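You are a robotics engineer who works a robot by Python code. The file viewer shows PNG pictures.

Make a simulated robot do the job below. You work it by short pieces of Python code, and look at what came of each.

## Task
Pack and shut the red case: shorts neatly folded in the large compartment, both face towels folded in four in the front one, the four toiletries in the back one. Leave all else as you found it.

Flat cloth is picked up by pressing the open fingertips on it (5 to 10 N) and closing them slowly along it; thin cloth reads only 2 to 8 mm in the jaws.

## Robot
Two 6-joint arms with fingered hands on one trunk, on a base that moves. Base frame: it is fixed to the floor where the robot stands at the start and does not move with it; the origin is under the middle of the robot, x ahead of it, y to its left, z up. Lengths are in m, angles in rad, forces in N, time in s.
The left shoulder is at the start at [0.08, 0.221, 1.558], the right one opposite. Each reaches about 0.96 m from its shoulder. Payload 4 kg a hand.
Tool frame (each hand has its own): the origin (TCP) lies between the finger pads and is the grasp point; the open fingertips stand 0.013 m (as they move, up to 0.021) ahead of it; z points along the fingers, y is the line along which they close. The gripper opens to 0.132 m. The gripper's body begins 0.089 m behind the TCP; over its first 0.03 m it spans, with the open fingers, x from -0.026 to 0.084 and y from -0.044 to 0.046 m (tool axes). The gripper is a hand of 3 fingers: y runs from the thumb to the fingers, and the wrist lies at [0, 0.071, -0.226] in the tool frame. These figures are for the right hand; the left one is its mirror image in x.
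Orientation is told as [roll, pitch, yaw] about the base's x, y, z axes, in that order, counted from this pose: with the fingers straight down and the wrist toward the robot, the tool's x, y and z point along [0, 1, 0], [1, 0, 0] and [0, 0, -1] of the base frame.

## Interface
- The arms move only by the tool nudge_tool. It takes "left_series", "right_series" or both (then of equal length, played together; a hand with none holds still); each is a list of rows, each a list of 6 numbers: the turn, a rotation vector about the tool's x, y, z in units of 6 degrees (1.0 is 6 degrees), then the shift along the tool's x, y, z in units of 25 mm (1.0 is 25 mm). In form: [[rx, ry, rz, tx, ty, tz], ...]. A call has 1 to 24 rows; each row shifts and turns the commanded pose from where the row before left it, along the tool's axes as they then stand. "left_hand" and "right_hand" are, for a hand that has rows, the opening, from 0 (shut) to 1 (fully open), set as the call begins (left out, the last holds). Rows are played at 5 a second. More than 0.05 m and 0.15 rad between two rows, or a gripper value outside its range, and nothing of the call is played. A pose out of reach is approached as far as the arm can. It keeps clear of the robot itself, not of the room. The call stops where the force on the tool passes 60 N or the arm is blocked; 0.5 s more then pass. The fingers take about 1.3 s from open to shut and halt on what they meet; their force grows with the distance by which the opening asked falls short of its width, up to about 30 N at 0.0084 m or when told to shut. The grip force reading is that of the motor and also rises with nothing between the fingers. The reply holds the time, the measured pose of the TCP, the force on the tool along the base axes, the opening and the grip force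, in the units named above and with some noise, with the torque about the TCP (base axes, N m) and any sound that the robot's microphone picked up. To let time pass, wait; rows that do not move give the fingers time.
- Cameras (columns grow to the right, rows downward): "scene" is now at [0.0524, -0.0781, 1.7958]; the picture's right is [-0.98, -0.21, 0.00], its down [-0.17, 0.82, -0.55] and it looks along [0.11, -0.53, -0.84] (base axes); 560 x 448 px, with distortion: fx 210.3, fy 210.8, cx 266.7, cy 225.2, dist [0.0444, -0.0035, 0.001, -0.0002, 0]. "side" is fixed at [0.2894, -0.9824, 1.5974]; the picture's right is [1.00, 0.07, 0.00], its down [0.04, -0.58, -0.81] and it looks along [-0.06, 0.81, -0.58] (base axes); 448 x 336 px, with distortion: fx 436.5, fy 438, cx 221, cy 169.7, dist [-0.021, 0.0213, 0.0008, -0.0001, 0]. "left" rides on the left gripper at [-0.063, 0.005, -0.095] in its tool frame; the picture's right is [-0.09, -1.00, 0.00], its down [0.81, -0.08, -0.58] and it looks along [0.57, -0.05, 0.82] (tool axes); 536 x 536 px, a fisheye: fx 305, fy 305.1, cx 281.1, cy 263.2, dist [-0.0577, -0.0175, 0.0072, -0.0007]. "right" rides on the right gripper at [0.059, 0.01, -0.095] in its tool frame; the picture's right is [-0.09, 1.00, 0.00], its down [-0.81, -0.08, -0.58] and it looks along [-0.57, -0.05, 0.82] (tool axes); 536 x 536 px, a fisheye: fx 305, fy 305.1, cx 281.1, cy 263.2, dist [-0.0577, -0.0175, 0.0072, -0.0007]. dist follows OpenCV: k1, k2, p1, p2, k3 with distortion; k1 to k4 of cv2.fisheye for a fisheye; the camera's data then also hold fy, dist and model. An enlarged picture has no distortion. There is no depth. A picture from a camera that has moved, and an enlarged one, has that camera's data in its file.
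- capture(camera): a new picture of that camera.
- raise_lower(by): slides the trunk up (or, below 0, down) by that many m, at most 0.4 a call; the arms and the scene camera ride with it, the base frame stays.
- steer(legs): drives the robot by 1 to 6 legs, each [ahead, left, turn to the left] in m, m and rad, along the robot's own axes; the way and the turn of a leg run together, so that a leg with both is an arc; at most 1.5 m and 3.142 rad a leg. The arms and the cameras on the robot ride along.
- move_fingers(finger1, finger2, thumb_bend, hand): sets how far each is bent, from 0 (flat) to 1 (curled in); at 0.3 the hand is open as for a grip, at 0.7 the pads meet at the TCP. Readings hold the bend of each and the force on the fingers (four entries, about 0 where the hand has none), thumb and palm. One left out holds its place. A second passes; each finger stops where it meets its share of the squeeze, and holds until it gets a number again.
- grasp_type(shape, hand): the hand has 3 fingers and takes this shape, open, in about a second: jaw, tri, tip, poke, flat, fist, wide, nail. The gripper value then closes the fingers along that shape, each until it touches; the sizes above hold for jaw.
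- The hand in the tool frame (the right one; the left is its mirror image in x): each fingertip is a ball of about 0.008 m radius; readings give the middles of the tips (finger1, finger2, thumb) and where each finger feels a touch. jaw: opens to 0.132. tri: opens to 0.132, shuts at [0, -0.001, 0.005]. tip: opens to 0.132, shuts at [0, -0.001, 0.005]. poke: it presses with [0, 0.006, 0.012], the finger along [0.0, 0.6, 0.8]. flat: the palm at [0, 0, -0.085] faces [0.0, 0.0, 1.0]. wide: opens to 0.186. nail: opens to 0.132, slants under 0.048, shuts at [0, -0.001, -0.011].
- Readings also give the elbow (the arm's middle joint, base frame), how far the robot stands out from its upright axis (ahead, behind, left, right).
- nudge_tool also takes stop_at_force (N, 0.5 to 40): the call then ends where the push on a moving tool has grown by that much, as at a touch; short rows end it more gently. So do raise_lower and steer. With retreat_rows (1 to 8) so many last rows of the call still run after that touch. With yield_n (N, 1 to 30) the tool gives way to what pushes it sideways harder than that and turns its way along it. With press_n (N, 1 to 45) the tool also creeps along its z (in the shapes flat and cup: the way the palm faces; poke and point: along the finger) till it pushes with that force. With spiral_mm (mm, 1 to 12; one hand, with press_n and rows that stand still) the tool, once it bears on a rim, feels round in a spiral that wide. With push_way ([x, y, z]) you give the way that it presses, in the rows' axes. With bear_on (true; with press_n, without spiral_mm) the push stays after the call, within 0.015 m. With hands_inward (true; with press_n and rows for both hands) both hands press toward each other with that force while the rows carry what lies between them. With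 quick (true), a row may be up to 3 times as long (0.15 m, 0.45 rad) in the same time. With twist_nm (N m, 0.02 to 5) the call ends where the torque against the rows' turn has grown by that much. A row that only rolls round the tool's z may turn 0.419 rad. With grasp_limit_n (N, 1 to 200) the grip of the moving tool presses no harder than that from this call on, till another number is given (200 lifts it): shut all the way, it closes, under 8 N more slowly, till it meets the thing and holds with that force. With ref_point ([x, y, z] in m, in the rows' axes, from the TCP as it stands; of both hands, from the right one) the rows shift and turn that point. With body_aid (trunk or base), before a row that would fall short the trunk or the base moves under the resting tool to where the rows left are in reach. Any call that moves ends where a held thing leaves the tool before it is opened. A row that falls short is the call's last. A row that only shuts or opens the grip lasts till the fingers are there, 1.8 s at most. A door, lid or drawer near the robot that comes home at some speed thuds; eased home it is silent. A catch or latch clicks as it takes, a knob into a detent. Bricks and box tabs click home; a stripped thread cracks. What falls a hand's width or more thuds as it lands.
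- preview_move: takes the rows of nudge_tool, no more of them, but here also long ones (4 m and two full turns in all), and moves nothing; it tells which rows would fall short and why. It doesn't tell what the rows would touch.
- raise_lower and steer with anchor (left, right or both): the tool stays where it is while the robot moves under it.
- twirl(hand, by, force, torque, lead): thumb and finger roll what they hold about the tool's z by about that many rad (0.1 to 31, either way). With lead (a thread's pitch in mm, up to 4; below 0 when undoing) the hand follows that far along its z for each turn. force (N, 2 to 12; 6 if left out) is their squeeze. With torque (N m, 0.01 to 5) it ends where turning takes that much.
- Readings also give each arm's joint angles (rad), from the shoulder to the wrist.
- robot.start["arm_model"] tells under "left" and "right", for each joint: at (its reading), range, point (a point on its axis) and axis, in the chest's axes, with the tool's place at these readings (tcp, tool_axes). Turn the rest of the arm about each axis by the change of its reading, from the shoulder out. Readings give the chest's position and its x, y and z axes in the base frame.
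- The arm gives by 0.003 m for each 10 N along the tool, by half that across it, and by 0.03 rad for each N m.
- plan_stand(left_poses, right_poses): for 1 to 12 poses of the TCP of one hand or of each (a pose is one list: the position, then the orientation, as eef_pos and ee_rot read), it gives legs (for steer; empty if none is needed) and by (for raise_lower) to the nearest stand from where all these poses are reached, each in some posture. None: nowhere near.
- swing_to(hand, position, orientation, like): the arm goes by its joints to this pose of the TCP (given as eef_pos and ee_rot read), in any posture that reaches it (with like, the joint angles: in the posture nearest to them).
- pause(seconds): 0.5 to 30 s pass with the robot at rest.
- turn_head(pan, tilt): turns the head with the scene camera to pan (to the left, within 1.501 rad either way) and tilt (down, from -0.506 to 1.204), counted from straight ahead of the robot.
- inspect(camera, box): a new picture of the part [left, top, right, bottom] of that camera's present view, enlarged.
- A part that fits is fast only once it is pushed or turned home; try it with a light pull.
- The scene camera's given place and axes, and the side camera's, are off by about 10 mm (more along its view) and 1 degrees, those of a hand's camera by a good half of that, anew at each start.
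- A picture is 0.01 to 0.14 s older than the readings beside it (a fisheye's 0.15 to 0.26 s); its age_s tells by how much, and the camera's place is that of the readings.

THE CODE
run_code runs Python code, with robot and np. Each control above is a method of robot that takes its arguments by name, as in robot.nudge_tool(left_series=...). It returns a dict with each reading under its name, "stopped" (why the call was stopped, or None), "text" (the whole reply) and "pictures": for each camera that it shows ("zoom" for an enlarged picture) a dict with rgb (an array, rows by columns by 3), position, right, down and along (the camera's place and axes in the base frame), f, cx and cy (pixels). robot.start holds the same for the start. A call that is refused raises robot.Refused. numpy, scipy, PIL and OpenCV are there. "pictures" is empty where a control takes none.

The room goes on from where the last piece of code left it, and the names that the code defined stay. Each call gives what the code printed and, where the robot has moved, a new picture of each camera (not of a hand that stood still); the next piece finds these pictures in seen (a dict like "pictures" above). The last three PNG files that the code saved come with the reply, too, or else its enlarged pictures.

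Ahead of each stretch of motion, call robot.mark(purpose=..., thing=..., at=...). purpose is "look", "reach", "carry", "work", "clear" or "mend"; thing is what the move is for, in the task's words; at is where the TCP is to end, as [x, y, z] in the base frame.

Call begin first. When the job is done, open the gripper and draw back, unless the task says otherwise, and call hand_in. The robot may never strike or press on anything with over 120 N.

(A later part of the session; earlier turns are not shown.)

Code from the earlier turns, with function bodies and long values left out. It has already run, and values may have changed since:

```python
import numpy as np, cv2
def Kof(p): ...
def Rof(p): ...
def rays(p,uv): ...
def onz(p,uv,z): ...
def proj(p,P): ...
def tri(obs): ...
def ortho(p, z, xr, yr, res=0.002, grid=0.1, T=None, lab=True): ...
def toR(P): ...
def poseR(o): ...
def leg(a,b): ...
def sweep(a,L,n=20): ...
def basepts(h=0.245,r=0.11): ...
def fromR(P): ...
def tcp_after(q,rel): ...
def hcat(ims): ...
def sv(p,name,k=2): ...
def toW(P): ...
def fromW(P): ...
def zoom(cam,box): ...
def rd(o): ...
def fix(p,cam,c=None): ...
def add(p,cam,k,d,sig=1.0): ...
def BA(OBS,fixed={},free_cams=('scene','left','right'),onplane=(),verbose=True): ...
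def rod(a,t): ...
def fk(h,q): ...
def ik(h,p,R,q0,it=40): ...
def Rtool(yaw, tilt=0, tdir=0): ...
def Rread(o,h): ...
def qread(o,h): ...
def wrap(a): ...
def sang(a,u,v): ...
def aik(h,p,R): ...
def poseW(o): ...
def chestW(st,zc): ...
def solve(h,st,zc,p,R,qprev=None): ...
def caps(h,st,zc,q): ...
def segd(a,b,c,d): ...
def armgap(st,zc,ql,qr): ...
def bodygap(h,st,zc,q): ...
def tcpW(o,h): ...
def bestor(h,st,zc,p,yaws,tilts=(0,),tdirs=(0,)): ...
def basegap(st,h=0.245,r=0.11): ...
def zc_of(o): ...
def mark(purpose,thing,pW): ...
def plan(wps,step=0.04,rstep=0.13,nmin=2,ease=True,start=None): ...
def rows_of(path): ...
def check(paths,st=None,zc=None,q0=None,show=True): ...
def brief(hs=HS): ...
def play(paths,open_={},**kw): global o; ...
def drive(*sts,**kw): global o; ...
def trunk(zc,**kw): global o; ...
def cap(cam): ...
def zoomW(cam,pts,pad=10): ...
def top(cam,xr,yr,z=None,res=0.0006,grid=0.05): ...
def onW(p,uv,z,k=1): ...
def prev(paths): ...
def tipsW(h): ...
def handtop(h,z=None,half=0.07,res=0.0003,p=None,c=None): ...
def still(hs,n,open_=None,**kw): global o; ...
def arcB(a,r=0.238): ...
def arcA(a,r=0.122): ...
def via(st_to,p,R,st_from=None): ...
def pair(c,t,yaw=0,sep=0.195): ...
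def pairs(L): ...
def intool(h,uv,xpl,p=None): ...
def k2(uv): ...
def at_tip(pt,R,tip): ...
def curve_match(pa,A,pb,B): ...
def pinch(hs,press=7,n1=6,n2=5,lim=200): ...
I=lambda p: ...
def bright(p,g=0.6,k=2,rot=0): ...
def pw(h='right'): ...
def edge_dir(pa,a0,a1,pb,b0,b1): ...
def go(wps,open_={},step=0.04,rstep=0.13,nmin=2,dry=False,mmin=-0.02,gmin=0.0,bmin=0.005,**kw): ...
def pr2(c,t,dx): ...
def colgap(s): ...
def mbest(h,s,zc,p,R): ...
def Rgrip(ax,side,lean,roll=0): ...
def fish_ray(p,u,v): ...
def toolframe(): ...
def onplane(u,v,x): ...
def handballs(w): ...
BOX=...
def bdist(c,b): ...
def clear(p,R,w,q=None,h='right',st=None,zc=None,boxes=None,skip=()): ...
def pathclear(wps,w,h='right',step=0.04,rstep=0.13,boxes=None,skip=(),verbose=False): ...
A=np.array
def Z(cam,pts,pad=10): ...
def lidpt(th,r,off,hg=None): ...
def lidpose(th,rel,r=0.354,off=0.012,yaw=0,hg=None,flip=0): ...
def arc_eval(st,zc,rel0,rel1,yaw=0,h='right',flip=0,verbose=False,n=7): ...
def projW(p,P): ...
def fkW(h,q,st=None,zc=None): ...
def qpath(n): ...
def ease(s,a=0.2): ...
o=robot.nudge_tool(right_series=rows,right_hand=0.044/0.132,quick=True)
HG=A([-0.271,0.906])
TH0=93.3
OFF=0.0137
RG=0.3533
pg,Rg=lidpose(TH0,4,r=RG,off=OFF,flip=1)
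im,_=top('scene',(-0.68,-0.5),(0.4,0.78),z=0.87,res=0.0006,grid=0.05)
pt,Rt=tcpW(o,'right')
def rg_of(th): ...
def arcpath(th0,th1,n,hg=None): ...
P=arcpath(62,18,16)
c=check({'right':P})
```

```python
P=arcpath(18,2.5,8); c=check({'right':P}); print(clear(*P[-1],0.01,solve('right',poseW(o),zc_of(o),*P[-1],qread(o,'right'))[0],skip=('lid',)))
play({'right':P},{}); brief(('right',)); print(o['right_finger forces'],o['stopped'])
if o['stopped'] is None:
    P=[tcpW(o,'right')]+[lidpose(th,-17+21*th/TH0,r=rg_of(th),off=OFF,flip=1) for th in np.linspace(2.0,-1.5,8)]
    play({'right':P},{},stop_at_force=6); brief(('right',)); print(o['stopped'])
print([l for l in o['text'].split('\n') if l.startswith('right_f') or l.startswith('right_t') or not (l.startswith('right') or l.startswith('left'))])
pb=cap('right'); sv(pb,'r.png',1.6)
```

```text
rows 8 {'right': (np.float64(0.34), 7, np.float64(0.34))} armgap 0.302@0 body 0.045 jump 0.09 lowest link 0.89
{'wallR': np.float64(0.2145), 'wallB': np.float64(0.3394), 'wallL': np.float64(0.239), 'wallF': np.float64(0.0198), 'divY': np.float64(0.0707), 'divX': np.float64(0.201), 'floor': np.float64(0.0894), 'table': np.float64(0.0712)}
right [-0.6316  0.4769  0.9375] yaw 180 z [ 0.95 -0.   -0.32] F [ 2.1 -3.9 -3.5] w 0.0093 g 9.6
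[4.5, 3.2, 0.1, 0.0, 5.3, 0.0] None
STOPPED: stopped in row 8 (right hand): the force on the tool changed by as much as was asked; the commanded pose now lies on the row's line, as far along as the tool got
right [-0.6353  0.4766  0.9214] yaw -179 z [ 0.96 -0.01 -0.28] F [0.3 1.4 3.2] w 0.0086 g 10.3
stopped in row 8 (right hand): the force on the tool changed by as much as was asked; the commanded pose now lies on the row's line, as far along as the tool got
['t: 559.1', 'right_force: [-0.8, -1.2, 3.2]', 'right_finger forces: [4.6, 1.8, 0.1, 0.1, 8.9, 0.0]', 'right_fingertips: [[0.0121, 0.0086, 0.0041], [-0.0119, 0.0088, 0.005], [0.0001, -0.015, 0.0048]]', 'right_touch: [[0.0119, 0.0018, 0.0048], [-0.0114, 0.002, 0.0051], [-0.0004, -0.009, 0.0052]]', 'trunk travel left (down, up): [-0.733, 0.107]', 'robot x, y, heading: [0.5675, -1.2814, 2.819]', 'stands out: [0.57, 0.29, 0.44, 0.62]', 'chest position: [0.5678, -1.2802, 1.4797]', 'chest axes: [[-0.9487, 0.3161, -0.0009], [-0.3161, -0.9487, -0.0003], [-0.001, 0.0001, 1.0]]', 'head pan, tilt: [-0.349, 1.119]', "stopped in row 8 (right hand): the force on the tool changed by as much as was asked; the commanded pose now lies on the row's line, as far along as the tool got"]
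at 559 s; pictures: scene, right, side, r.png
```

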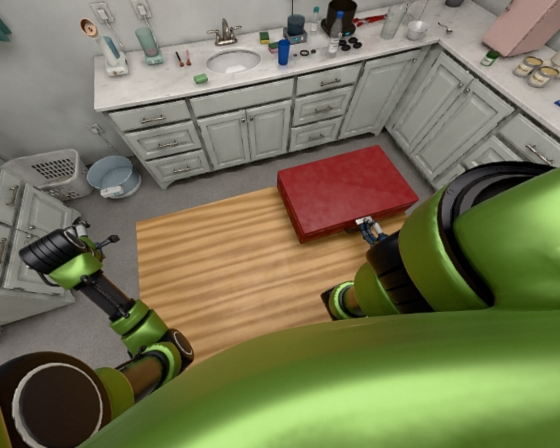

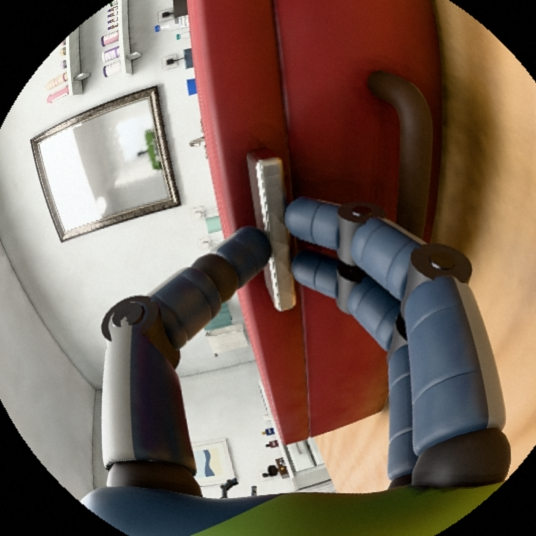

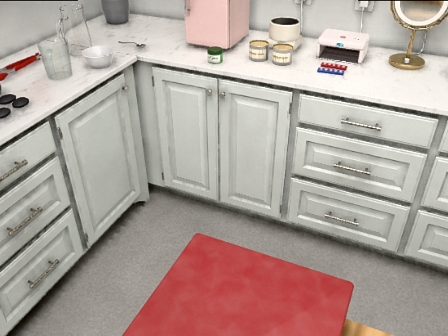

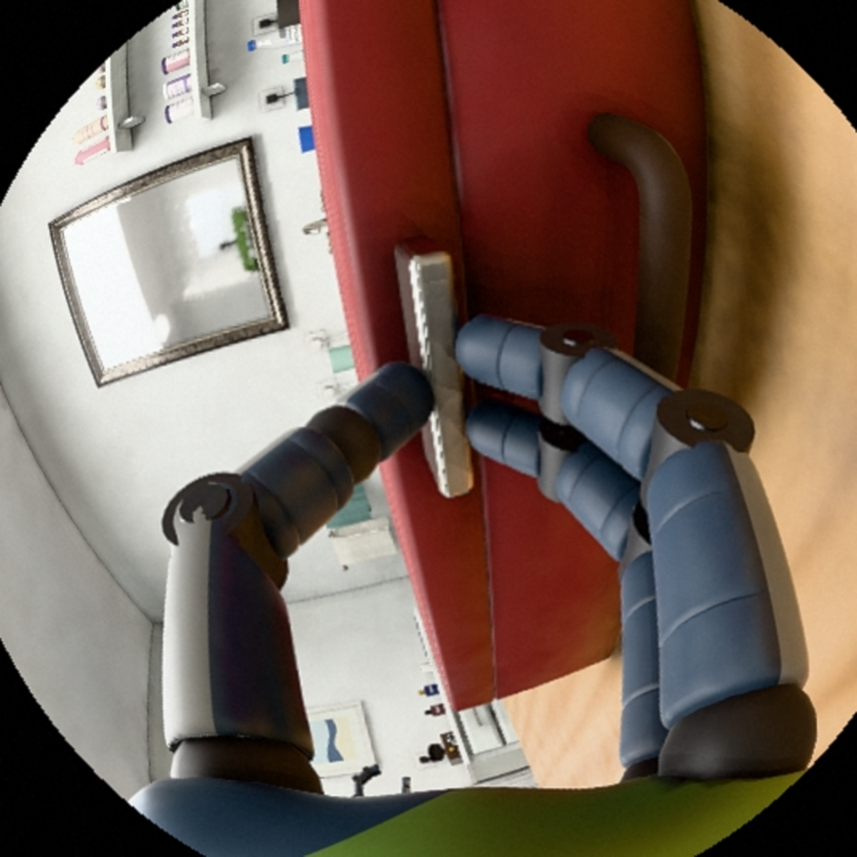

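```python
zz=zoom('right',[200,0,400,200]); zz=zz[0] if isinstance(zz,tuple) else zz
bright(zz,0.6,1,0).save('z1.png')
zq=Z('scene',[[-0.66,0.6,0.83],[-0.27,0.6,0.94],[-0.66,0.76,0.83],[-0.27,0.76,0.94]],4); sv(zq,'z2.png',1.6)
pt,Rt=tcpW(o,'right')
WP=[(pt+A([-0.022,0,0.006]),Rt),(A([-0.69,0.47,0.965]),Rtool(180,70,0)),(A([-0.715,0.46,1.04]),Rtool(180,62,0))]
BOX3=dict(BOX); BOX3['lid']=([-0.614,0.214,0.905],[-0.27,0.74,0.936]); BOX3['handle']=([-0.647,0.42,0.853],[-0.61,0.545,0.87]); BOX3['tab']=([-0.635,0.44,0.914],[-0.61,0.512,0.924])
print(pathclear(WP,0.026,step=0.025,boxes=BOX3,skip=('wallR','wallB','wallL','divY','divX','floor'),verbose=True))
```

```text
rows 8 {'right': (np.float64(0.09), 7, np.float64(0.09))} armgap 0.317@6 body 0.050 jump 0.11 lowest link 0.87
0 [-0.635  0.477  0.921] 0.32 [ 1.54 -0.06  1.17  1.97 -1.69  1.11] ('lid', np.float64(0.0034))
1 [-0.646  0.477  0.923] 0.29 [ 1.57 -0.07  1.18  1.96 -1.71  1.13] ('tab', np.float64(0.0092))
2 [-0.663  0.476  0.931] 0.24 [ 1.63 -0.08  1.23  1.93 -1.75  1.18] ('tab', np.float64(0.0217))
3 [-0.679  0.473  0.948] 0.19 [ 1.68 -0.1   1.33  1.9  -1.76  1.27] ('tab', np.float64(0.0383))
4 [-0.691  0.47   0.968] 0.15 [ 1.72 -0.12  1.43  1.88 -1.76  1.36] ('tab', np.float64(0.0551))
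5 [-0.701  0.467  0.988] 0.12 [ 1.74 -0.14  1.54  1.85 -1.75  1.45] ('tab', np.float64(0.0734))
6 [-0.709  0.464  1.009] 0.11 [ 1.76 -0.15  1.64  1.82 -1.74  1.54] ('tab', np.float64(0.0932))
7 [-0.713  0.461  1.029] 0.1 [ 1.77 -0.15  1.73  1.8  -1.73  1.62] ('tab', np.float64(0.1106))
8 [-0.715  0.46   1.04 ] 0.09 [ 1.77 -0.15  1.77  1.79 -1.72  1.66] ('tab', np.float64(0.1199))
{'wallF': (0.0184, 0), 'lid': (0.0034, 0), 'table': (0.0449, 0), 'handle': (0.0149, 0), 'tab': (0.0062, 0)}
at 559 s; pictures: z1.png, z2.png
```

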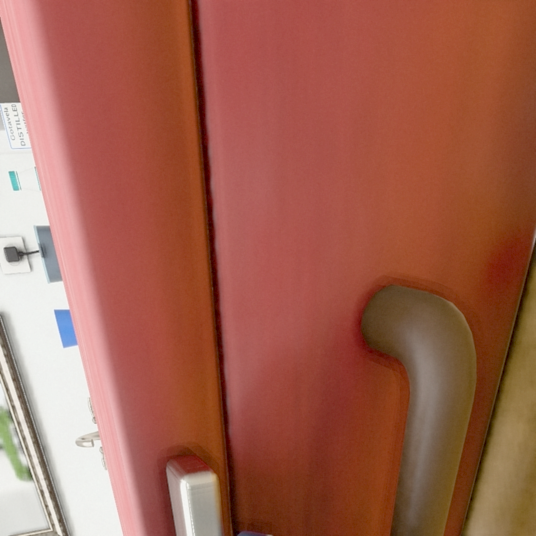

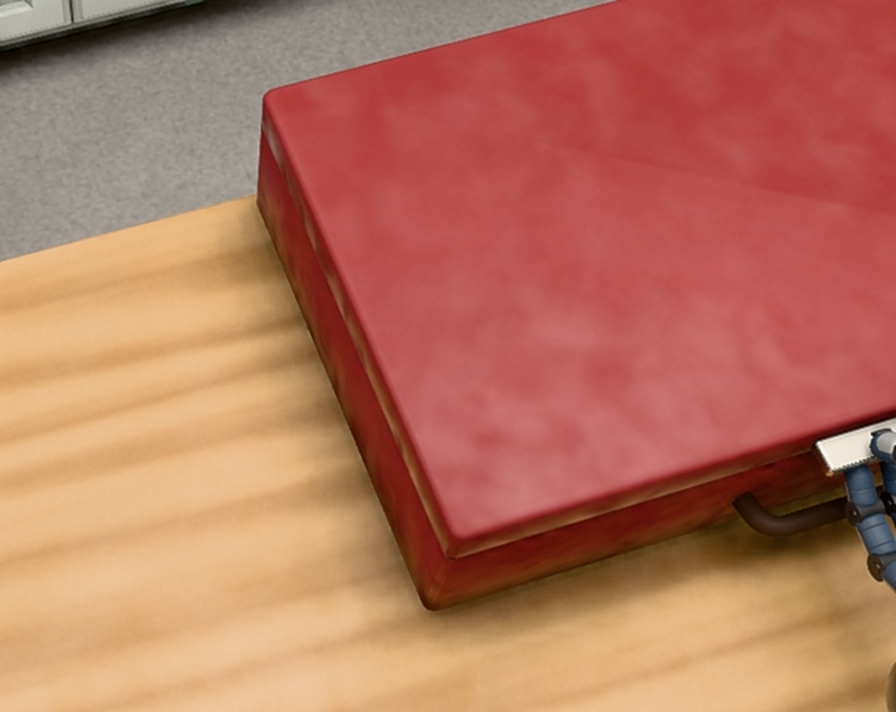

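```python
mark('clear','red case lid',[-0.715,0.46,1.05])
P=plan({'right':WP[:2]},0.018,0.13)['right']; P=[P[0],P[0],P[0]]+list(P[1:])
play({'right':P},{'right':0.026}); brief(('right',))
go({'right':[(A([-0.715,0.46,1.06]),Rtool(180,60,0))]},{'right':0.10},step=0.03)
print(o['right_finger forces'],o['left_width'],o['right_width'])
zq=Z('scene',[[-0.66,0.2,0.83],[-0.27,0.2,0.94],[-0.66,0.76,0.83],[-0.27,0.76,0.94]],4); sv(zq,'z2.png',1.6)
im,_=top('scene',(-0.68,-0.22),(0.16,0.80),z=0.935,res=0.0008,grid=0.05); im.save('a.png')
```

```text
right [-0.6884  0.4683  0.9636] yaw 180 z [ 0.94  0.02 -0.34] F [-0.2  0.6 -0.2] w 0.0274 g 0.1
rows 5 {'right': (np.float64(0.1), 4, np.float64(0.1))} armgap 0.316@3 body 0.050 jump 0.13 lowest link 0.94
right [-0.7154  0.4607  1.0598] yaw -180 z [ 0.86  0.   -0.5 ] F [-0.6 -0.  -0.4] w 0.0998 g 0.0
[0.0, 0.1, 0.0, 0.0, 0.0, 0.1] 0.0499 0.0998
at 564 s; pictures: scene, right, side, z2.png, a.png
```

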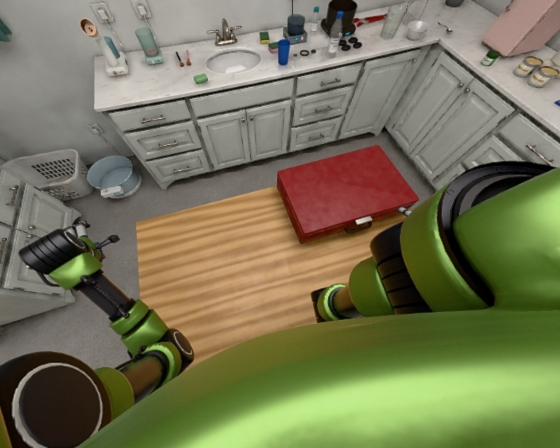

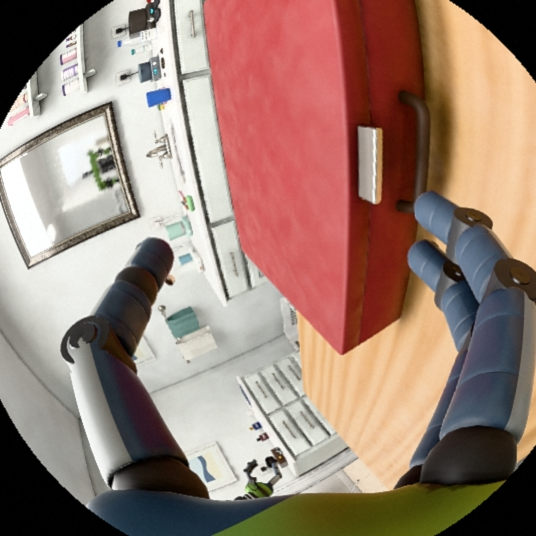

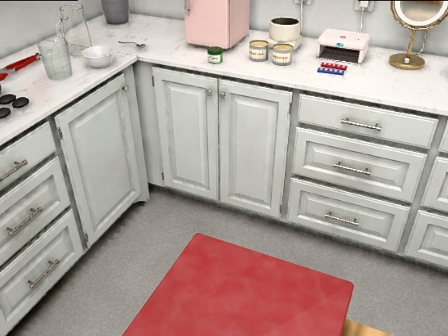

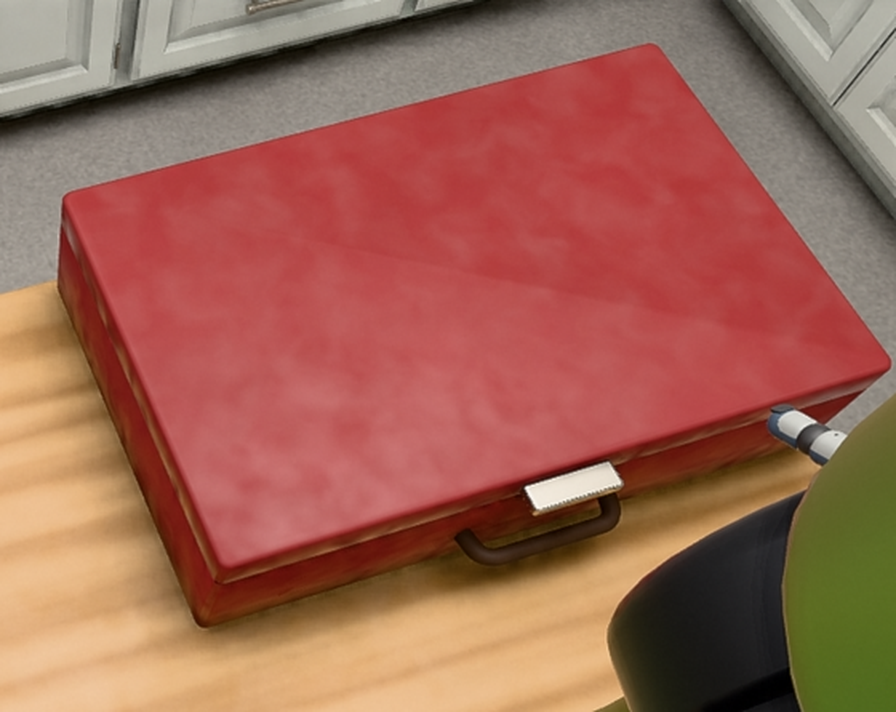

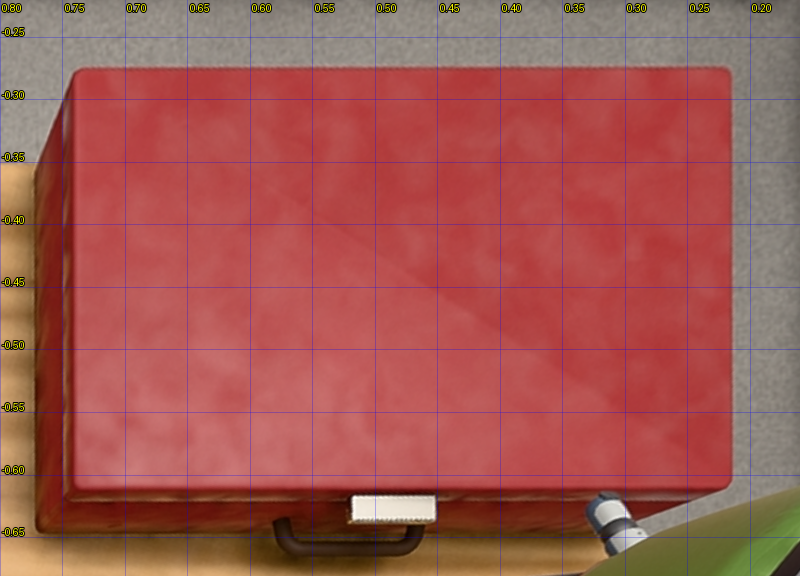

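Request:
hand_in()

```text
Handed in.
```

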